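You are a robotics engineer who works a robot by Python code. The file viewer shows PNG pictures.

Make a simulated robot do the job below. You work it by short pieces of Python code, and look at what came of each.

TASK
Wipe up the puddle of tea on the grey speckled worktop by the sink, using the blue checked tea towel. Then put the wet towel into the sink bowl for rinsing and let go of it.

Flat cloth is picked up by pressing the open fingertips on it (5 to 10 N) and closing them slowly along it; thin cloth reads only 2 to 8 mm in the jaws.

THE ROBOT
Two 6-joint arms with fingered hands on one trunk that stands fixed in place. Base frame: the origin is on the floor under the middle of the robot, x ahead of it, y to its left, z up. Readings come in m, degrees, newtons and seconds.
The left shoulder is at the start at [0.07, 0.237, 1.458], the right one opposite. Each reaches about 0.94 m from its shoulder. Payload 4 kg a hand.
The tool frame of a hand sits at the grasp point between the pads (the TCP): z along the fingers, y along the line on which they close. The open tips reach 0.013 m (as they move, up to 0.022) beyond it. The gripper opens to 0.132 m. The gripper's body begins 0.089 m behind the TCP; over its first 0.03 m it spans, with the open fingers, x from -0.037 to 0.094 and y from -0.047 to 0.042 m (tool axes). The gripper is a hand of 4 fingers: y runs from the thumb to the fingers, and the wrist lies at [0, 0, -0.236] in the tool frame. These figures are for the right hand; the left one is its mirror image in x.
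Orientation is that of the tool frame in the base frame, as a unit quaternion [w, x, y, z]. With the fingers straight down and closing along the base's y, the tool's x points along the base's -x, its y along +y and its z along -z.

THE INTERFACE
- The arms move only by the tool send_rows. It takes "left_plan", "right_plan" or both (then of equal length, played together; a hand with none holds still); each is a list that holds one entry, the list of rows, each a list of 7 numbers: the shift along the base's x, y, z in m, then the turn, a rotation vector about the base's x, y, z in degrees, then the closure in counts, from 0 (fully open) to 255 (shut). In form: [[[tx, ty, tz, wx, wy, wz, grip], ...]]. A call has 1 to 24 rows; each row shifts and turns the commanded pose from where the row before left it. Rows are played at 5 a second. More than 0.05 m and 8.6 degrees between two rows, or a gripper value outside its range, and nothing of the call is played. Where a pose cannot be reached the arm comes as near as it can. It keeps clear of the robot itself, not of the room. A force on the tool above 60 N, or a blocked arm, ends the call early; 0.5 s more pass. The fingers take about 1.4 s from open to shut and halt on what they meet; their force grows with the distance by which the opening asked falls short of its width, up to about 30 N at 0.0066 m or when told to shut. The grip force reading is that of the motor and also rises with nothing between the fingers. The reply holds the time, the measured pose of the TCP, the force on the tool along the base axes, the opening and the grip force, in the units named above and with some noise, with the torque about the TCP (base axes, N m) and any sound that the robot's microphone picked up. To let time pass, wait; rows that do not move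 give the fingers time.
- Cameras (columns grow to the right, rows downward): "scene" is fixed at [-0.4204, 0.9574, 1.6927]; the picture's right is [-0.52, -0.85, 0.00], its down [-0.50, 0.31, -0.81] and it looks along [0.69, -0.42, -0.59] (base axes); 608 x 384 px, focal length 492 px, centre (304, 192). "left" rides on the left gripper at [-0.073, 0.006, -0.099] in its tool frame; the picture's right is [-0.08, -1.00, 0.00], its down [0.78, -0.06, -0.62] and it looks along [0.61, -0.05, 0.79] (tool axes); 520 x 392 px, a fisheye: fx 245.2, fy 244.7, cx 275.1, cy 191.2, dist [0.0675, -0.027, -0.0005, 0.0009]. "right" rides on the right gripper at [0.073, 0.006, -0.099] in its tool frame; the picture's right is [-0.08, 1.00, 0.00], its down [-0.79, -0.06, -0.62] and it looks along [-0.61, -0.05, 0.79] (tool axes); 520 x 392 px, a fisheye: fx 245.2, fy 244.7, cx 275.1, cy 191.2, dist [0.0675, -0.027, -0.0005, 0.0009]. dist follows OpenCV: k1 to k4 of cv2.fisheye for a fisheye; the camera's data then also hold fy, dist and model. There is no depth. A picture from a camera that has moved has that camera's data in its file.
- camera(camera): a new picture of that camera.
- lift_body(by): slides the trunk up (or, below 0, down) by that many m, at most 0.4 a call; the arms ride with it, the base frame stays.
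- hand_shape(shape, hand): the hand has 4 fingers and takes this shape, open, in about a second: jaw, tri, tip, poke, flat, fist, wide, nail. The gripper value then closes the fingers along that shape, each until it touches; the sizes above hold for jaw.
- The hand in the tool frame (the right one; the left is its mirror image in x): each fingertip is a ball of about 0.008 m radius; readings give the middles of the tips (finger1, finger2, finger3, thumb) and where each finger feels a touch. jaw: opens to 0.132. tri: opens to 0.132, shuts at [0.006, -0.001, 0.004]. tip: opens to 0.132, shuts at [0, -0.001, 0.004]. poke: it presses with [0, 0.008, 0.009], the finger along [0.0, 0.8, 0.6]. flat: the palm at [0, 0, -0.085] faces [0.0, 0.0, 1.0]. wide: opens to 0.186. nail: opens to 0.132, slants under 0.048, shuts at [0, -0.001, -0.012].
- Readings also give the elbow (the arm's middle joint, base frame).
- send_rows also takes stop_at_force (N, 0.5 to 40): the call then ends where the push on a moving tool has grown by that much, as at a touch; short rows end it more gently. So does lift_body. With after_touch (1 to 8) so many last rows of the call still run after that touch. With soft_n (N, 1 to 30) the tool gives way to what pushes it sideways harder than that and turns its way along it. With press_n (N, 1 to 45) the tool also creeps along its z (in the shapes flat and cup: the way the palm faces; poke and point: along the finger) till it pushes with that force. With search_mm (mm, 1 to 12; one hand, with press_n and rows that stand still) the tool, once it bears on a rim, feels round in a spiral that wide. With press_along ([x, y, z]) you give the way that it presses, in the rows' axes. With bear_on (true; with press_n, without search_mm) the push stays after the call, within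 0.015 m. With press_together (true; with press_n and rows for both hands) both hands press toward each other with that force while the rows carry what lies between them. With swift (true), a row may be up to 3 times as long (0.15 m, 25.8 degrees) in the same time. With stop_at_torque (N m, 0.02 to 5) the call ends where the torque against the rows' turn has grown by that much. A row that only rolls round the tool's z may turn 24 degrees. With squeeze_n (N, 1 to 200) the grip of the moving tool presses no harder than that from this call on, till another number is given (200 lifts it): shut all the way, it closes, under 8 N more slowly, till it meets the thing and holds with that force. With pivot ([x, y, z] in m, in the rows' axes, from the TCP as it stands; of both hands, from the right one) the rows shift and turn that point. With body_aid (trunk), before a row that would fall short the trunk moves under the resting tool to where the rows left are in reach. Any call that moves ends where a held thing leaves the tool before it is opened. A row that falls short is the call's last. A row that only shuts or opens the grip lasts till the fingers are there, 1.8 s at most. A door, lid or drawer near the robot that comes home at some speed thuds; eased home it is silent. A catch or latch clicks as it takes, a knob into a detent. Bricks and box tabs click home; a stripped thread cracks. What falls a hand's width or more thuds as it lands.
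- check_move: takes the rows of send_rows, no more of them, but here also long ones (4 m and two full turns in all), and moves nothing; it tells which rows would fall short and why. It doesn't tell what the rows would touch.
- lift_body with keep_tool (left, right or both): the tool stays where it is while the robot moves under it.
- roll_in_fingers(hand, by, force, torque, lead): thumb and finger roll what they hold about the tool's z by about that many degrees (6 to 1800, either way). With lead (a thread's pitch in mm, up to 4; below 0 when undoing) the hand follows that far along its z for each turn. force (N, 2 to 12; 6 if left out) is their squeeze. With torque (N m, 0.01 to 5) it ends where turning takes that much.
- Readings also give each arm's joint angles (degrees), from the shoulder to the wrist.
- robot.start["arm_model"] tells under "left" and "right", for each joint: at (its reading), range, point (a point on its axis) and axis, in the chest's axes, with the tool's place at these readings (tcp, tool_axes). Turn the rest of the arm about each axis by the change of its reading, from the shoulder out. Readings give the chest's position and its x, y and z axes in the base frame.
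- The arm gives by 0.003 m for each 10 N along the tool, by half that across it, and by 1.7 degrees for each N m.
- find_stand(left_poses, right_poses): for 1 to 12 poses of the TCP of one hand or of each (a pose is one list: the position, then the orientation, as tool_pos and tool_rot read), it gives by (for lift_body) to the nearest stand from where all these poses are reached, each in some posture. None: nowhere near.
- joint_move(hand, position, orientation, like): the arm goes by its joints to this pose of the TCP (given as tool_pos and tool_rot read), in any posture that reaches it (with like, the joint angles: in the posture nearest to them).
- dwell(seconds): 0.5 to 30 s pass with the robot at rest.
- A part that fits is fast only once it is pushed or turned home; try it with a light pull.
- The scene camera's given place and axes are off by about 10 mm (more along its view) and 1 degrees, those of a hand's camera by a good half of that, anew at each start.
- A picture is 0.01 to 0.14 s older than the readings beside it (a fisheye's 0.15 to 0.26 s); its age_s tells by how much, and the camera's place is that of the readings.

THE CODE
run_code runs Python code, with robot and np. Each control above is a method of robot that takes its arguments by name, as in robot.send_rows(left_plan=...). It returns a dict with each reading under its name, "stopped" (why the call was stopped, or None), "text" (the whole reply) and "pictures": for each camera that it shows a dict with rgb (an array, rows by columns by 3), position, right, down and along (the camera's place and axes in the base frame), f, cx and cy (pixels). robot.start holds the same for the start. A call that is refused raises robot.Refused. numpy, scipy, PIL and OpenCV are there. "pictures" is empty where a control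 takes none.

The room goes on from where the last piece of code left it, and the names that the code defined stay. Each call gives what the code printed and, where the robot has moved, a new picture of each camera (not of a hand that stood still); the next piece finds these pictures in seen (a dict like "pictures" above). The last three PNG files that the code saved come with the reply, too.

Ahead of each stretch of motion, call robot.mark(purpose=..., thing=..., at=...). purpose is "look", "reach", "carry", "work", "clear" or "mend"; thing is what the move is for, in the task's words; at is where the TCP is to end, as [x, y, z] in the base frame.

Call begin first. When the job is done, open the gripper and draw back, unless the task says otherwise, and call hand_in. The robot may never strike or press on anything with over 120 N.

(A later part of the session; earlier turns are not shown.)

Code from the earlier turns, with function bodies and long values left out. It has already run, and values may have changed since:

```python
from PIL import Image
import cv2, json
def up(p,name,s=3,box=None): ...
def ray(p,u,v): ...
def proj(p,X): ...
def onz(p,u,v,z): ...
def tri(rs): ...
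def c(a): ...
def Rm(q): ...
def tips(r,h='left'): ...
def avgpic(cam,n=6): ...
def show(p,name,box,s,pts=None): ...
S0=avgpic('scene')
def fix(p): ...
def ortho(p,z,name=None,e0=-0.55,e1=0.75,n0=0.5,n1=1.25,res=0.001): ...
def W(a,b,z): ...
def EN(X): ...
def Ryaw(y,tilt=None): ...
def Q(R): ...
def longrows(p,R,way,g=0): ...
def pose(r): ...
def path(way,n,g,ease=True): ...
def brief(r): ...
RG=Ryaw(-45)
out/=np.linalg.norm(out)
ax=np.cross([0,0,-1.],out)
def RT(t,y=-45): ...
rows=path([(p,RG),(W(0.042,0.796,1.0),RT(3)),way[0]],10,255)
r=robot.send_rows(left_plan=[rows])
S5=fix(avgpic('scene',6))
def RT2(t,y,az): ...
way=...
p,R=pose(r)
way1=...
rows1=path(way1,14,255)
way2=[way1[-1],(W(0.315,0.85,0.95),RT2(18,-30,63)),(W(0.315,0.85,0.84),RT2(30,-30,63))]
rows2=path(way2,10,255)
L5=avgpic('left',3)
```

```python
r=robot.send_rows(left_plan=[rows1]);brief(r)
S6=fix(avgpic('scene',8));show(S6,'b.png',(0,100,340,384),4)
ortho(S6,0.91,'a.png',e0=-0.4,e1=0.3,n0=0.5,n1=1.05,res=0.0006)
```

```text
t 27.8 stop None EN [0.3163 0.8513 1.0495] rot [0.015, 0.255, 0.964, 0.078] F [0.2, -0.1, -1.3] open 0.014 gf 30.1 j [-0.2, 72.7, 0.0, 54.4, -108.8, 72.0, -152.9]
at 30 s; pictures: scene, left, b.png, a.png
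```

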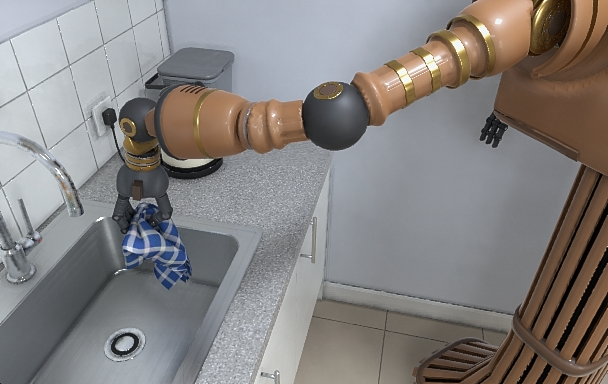

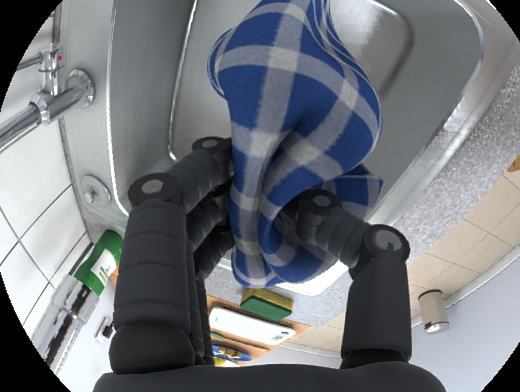

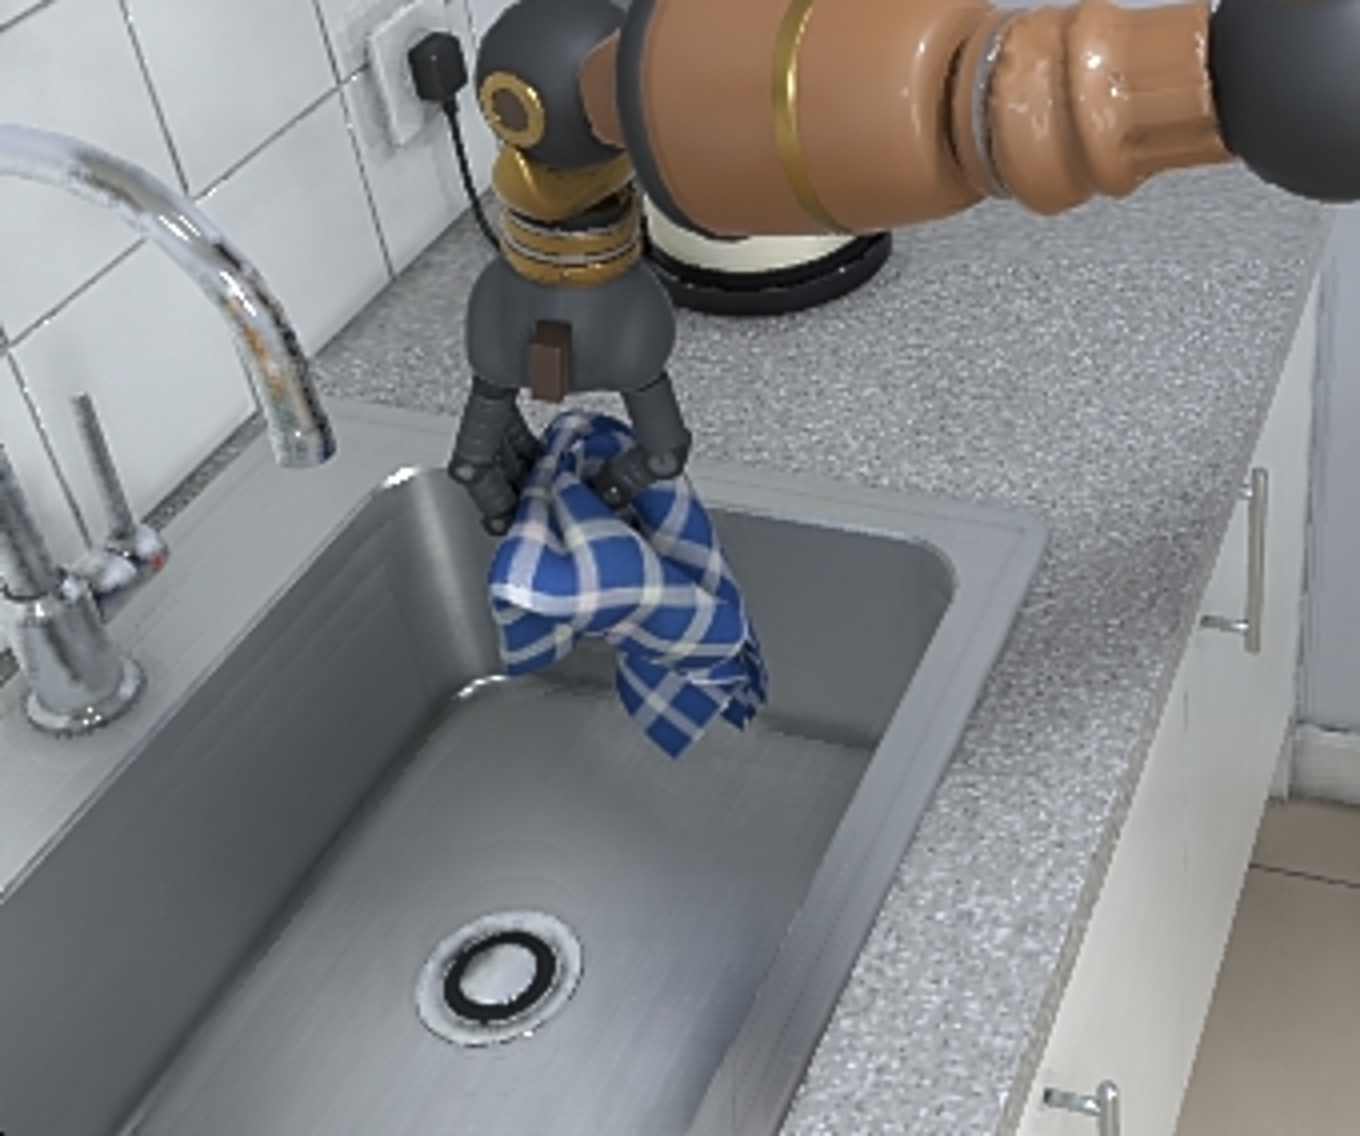

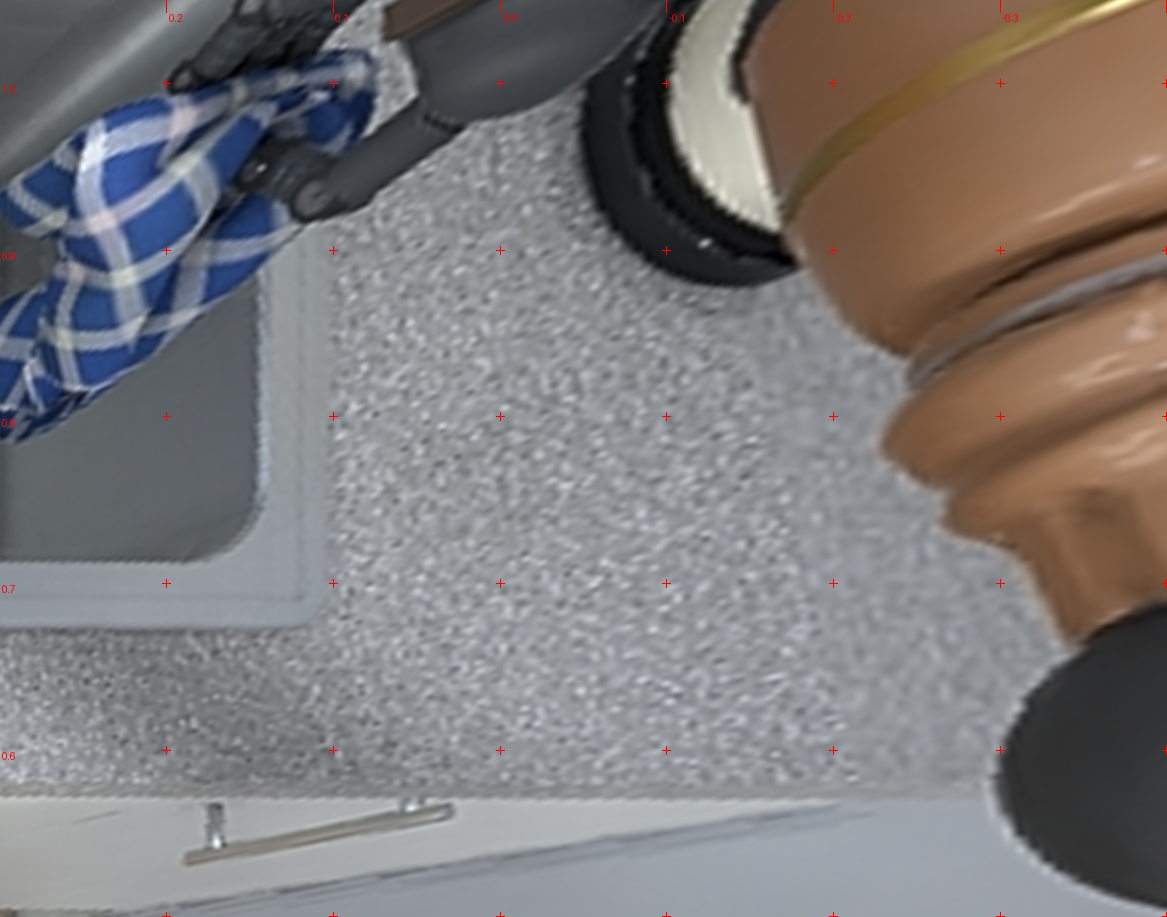

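```python
S6=fix(avgpic('scene',16))
def tea(p):
    a=p['rgb'].astype(np.float32);return (a[...,0]+a[...,1])/2-a[...,2]
box=(185,160,320,245)
ims=[]
for s in (S0,S6):
    t=tea(s)[box[1]:box[3],box[0]:box[2]]
    ims.append(cv2.resize(np.clip((t+12)*6,0,255).astype(np.uint8),None,fx=6,fy=6,interpolation=cv2.INTER_NEAREST))
    q=tea(s)[194:215,228:260];print(q.mean().round(1),q.max().round(1),(q>8).sum())
Image.fromarray(np.vstack(ims)).save('a.png')
show(S6,'b.png',box,9)
```

```text
11.7 22.2 465
-5.2 -3.6 0
at 30 s; pictures: a.png, b.png
```

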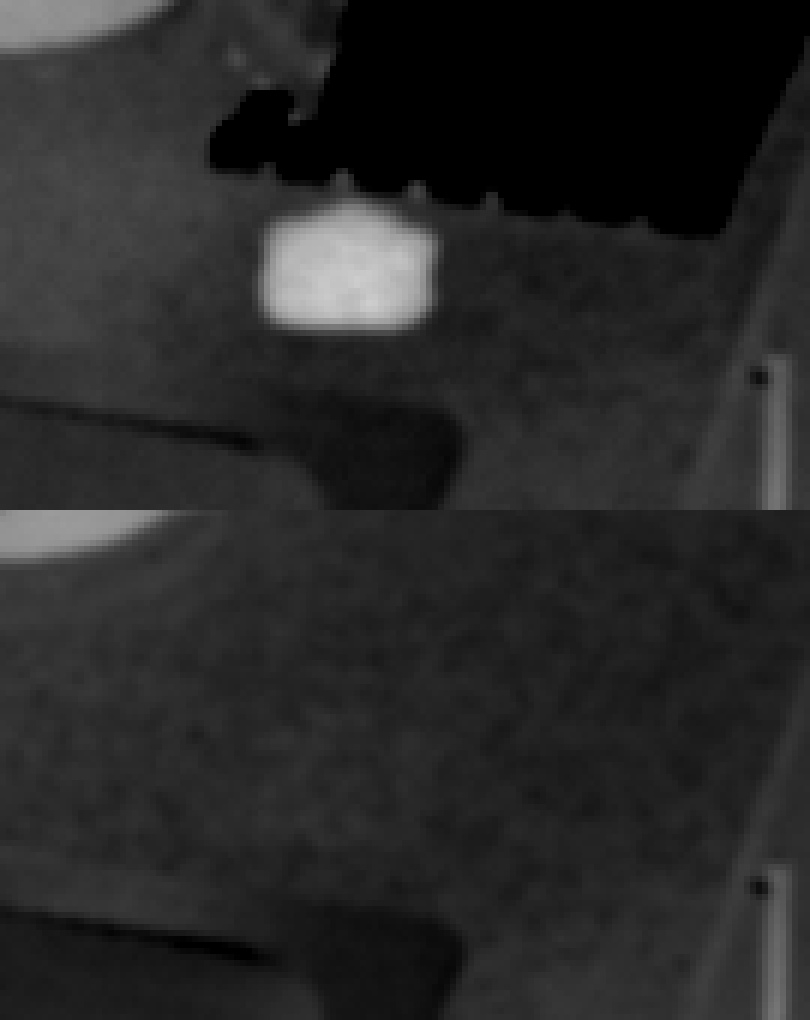

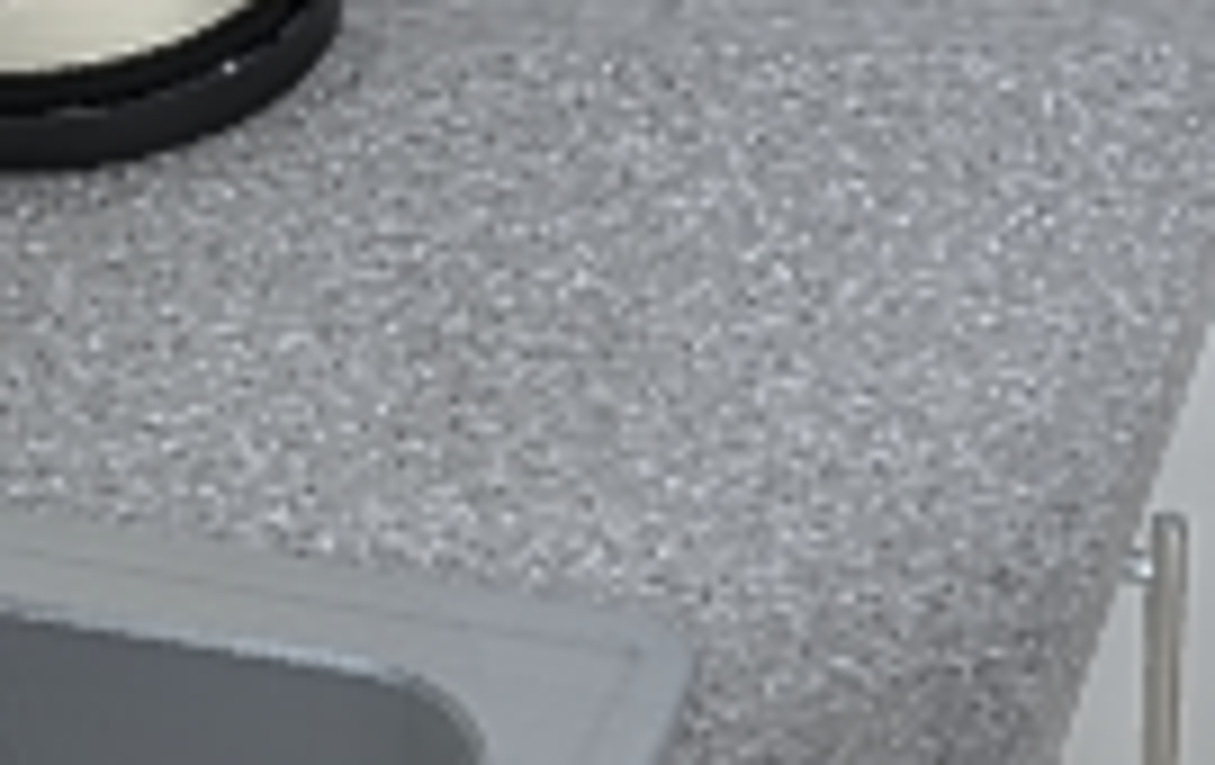

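```python
print(robot.check_move(left_plan=[rows2])['text'])
r=robot.send_rows(left_plan=[rows2]);brief(r)
S7=fix(avgpic('scene',3));show(S7,'b.png',(0,100,340,384),4)
```

```text
every row is in reach
left fingertips at the last pose, as now bent (base frame): [[0.402, 0.827, 0.843], [0.383, 0.84, 0.845], [0.361, 0.848, 0.844], [0.372, 0.82, 0.838]]
t 32.0 stop None EN [0.3158 0.8494 0.8401] rot [0.056, 0.248, 0.934, 0.252] F [-0.3, 0.6, -0.8] open 0.0134 gf 30.5 j [4.9, 48.2, 0.0, 37.5, -140.4, 34.5, -149.7]
at 32 s; pictures: scene, left, b.png
```

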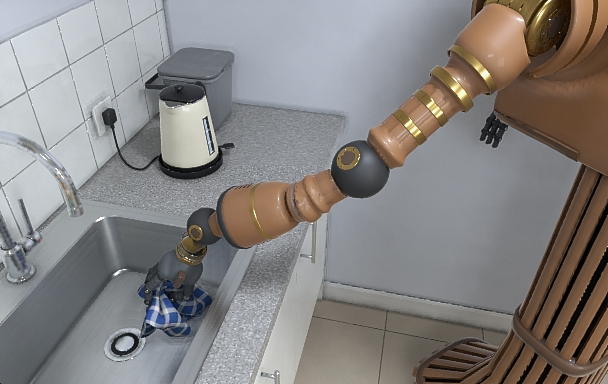

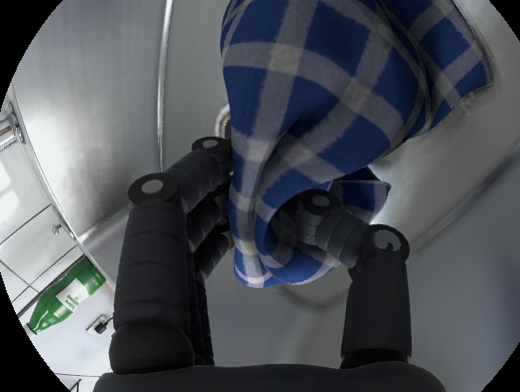

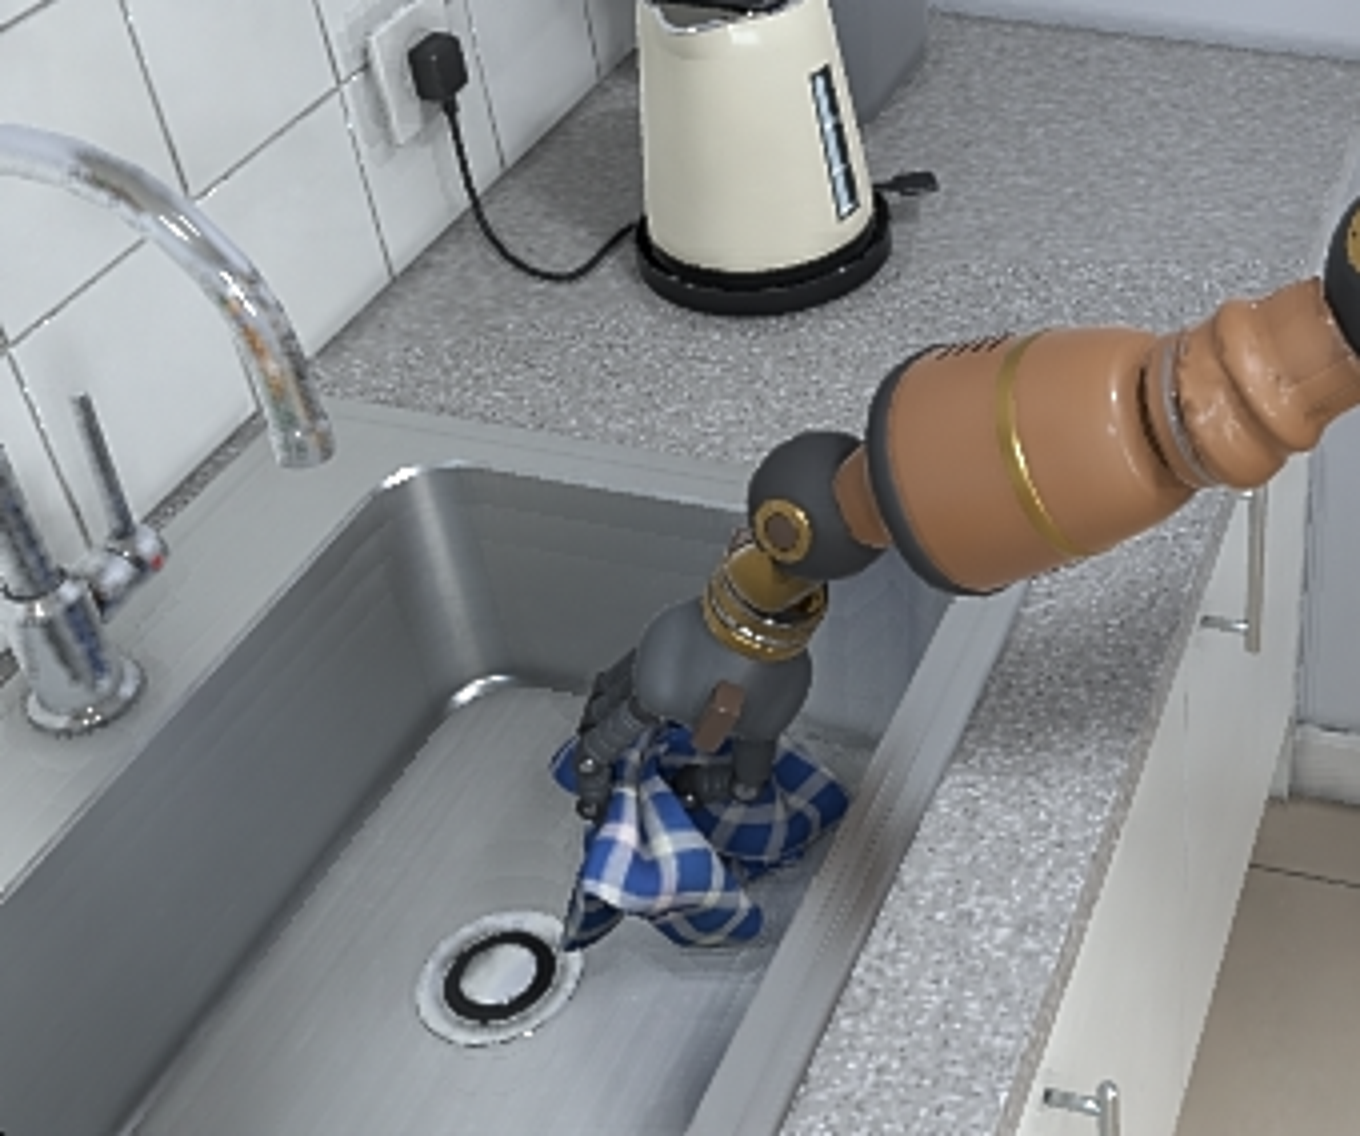

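```python
END=W(0.2,0.76,1.09)
wayo=[way2[-1],(W(0.305,0.84,0.93),RT2(20,-30,63)),(W(0.265,0.81,1.03),RT2(8,-27,63)),(END,RT2(0,-22,63))]
rows3=[[0,0,0,0,0,0,float(g)] for g in (210,160,110,60,20,0,0)]+path(wayo,12,0)
print(robot.check_move(left_plan=[rows3])['text'])
robot.mark(purpose='clear',thing='wet tea towel in the sink bowl',at=[float(x) for x in END])
r=robot.send_rows(left_plan=[rows3[:7]]);brief(r)
S8=fix(avgpic('scene',2));show(S8,'b.png',(0,100,340,384),4)
```

```text
max step 0.034 3.7
left hand would fall short: row 16, 17, 18, 19 (row 16: the arm can't take that pose from this posture; short by 0.016 m and 1.0 degrees; the last pose is in reach with the trunk moved by -0.3 m; with body_aid the robot looks for a place from which the rows are in reach)
left fingertips at the last pose, as now bent (base frame): [[0.42, 0.685, 1.086], [0.399, 0.696, 1.086], [0.376, 0.7, 1.087], [0.39, 0.674, 1.092]]
t 36.6 stop None EN [0.3159 0.8495 0.8405] rot [0.056, 0.248, 0.933, 0.253] F [-1.2, 0.9, 0.5] open 0.1318 gf 0.0 j [4.8, 48.2, 0.0, 37.6, -140.5, 34.5, -149.4]
at 37 s; pictures: scene, left, b.png
```

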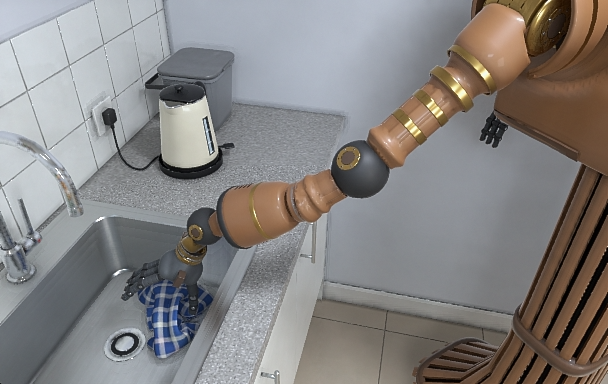

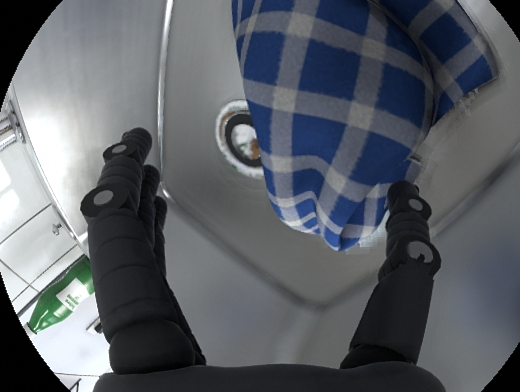

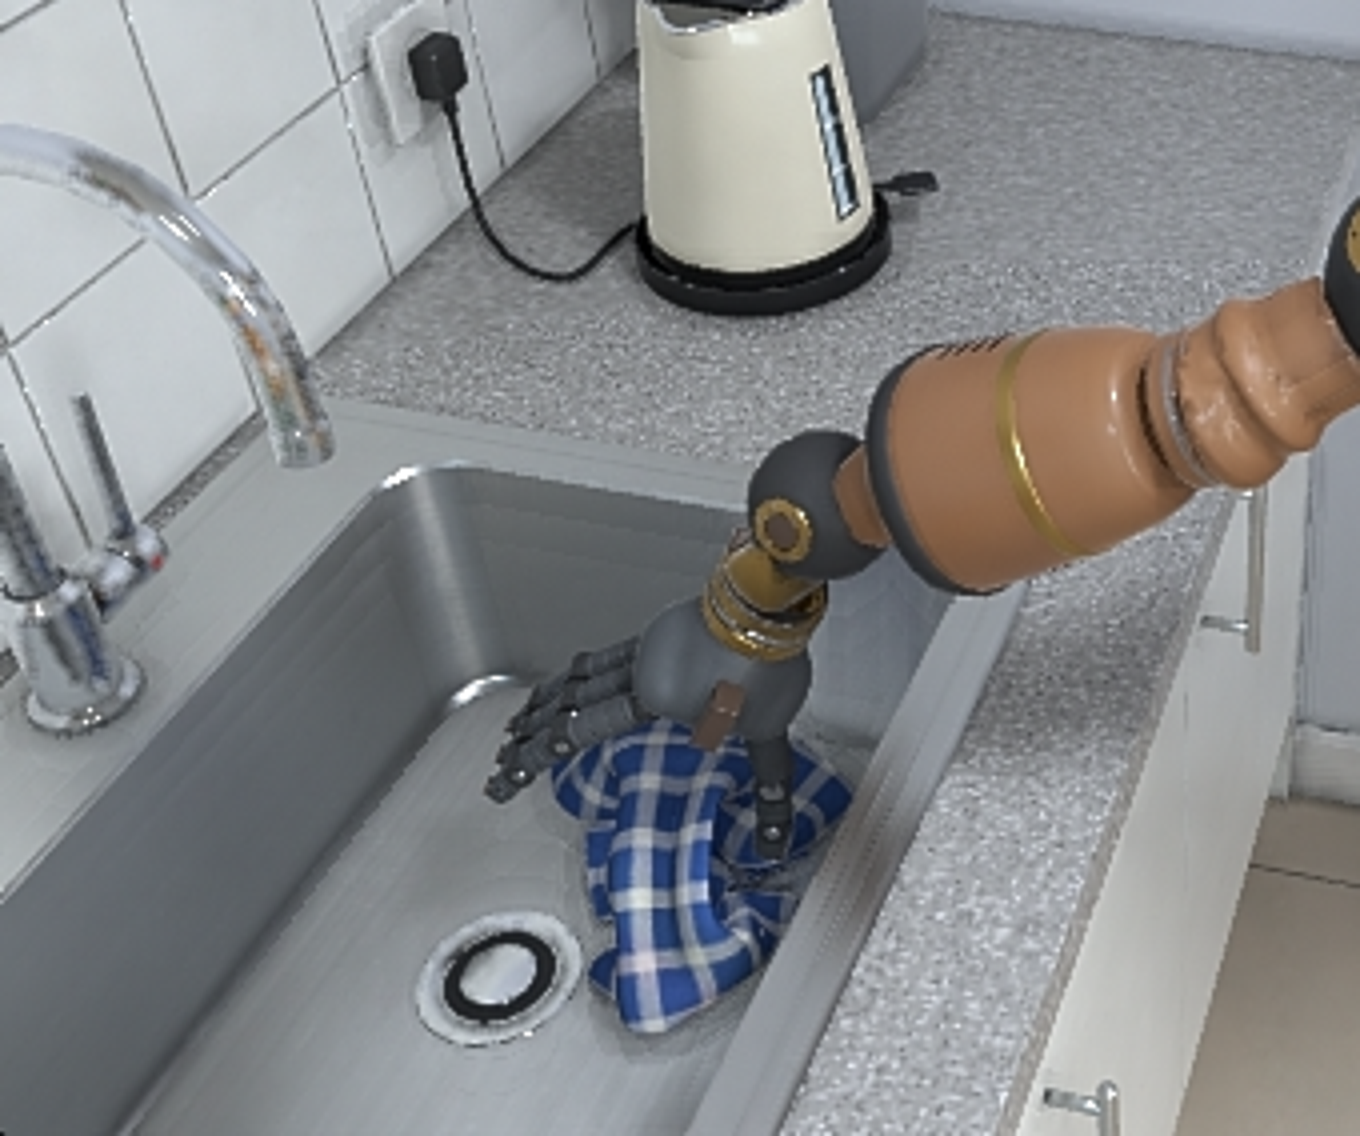

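```python
END=W(0.19,0.81,1.09)
wayo=[way2[-1],(W(0.305,0.845,0.93),RT2(19,-30,63)),(W(0.26,0.83,1.03),RT2(7,-30,63)),(END,RT2(0,-30,63))]
rows4=path(wayo,12,0)
t=robot.check_move(left_plan=[rows4])['text'];print(t)
if t.startswith('every row'):
    robot.mark(purpose='clear',thing='wet tea towel in the sink bowl',at=[float(x) for x in END])
    r=robot.send_rows(left_plan=[rows4]);brief(r)
    S9=fix(avgpic('scene',6));show(S9,'b.png',(0,40,340,384),3.5)
    q=tea(S9)[194:215,228:260];print(q.mean().round(1),q.max().round(1),(q>8).sum())
```

```text
max step 0.033 3.5
every row is in reach
left fingertips at the last pose, as now bent (base frame): [[0.492, 0.762, 1.086], [0.472, 0.773, 1.086], [0.452, 0.785, 1.086], [0.398, 0.643, 1.087]]
t 39.5 stop None EN [0.1915 0.8108 1.0914] rot [0.0, 0.256, 0.967, 0.003] F [0.5, -0.5, 0.7] open 0.1318 gf 0.1 j [9.0, 68.6, 0.0, 69.7, -113.5, 91.1, -138.6]
-5.9 -4.1 0
at 39 s; pictures: scene, left, b.png
```

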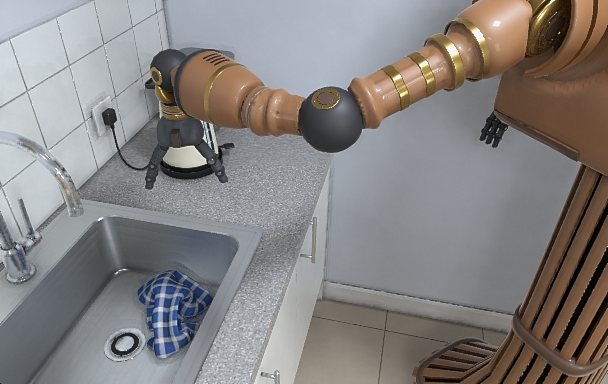

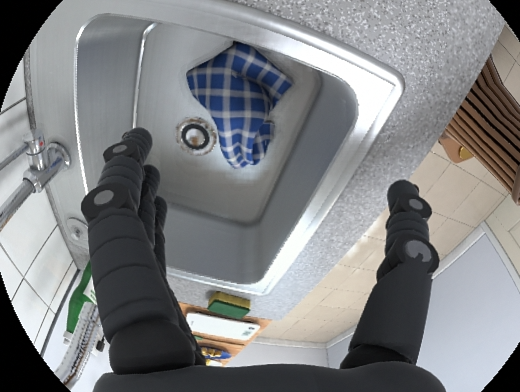

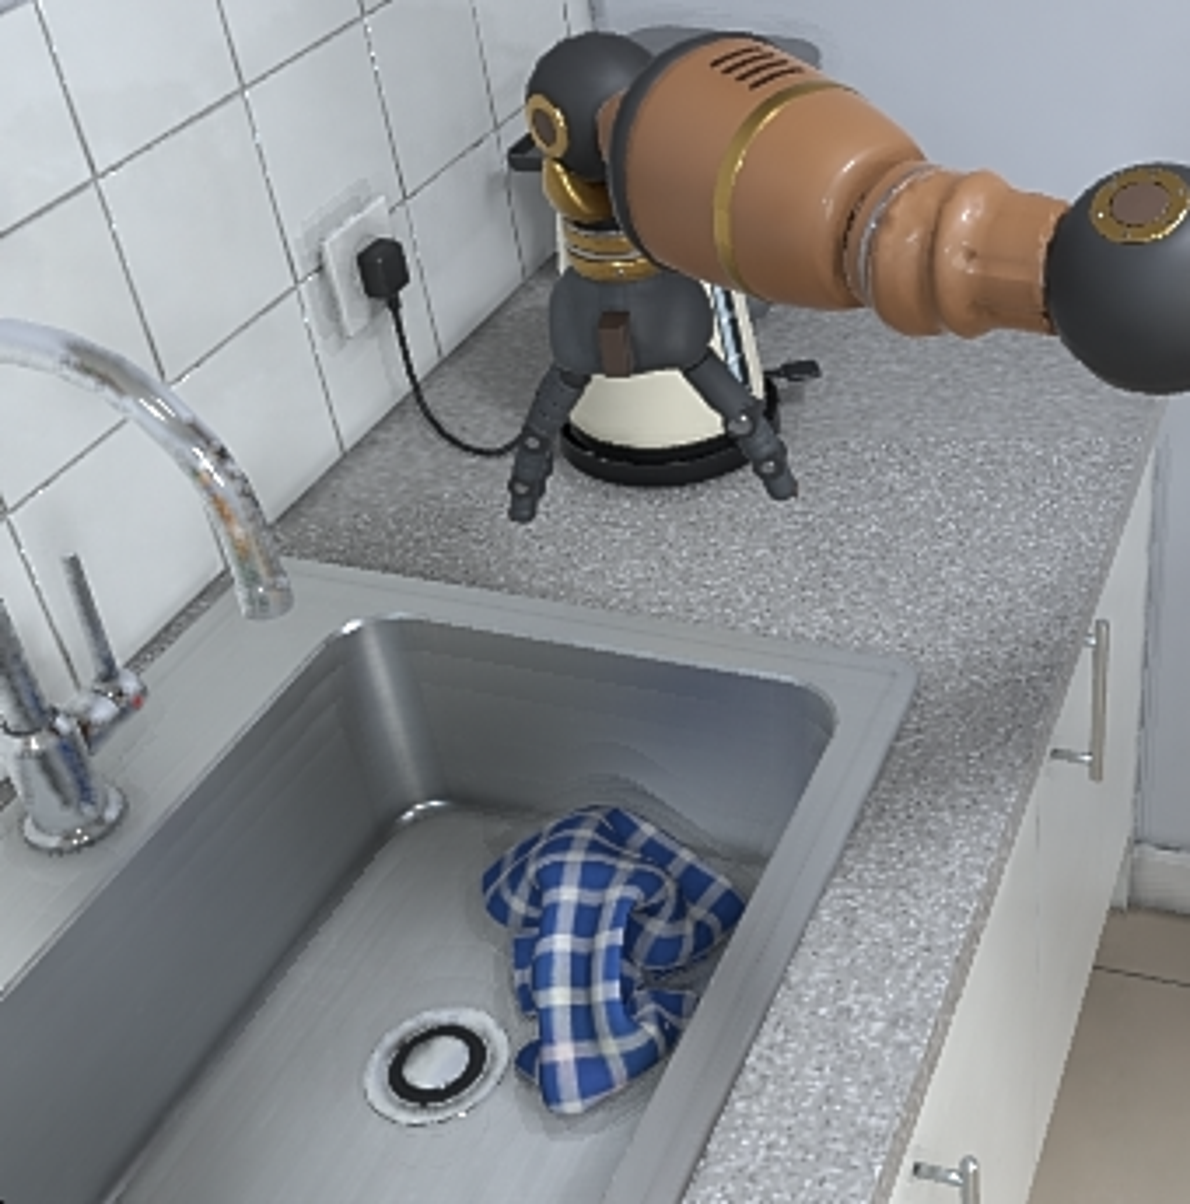

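Request:
hand_in()

```text
Handed in.
```

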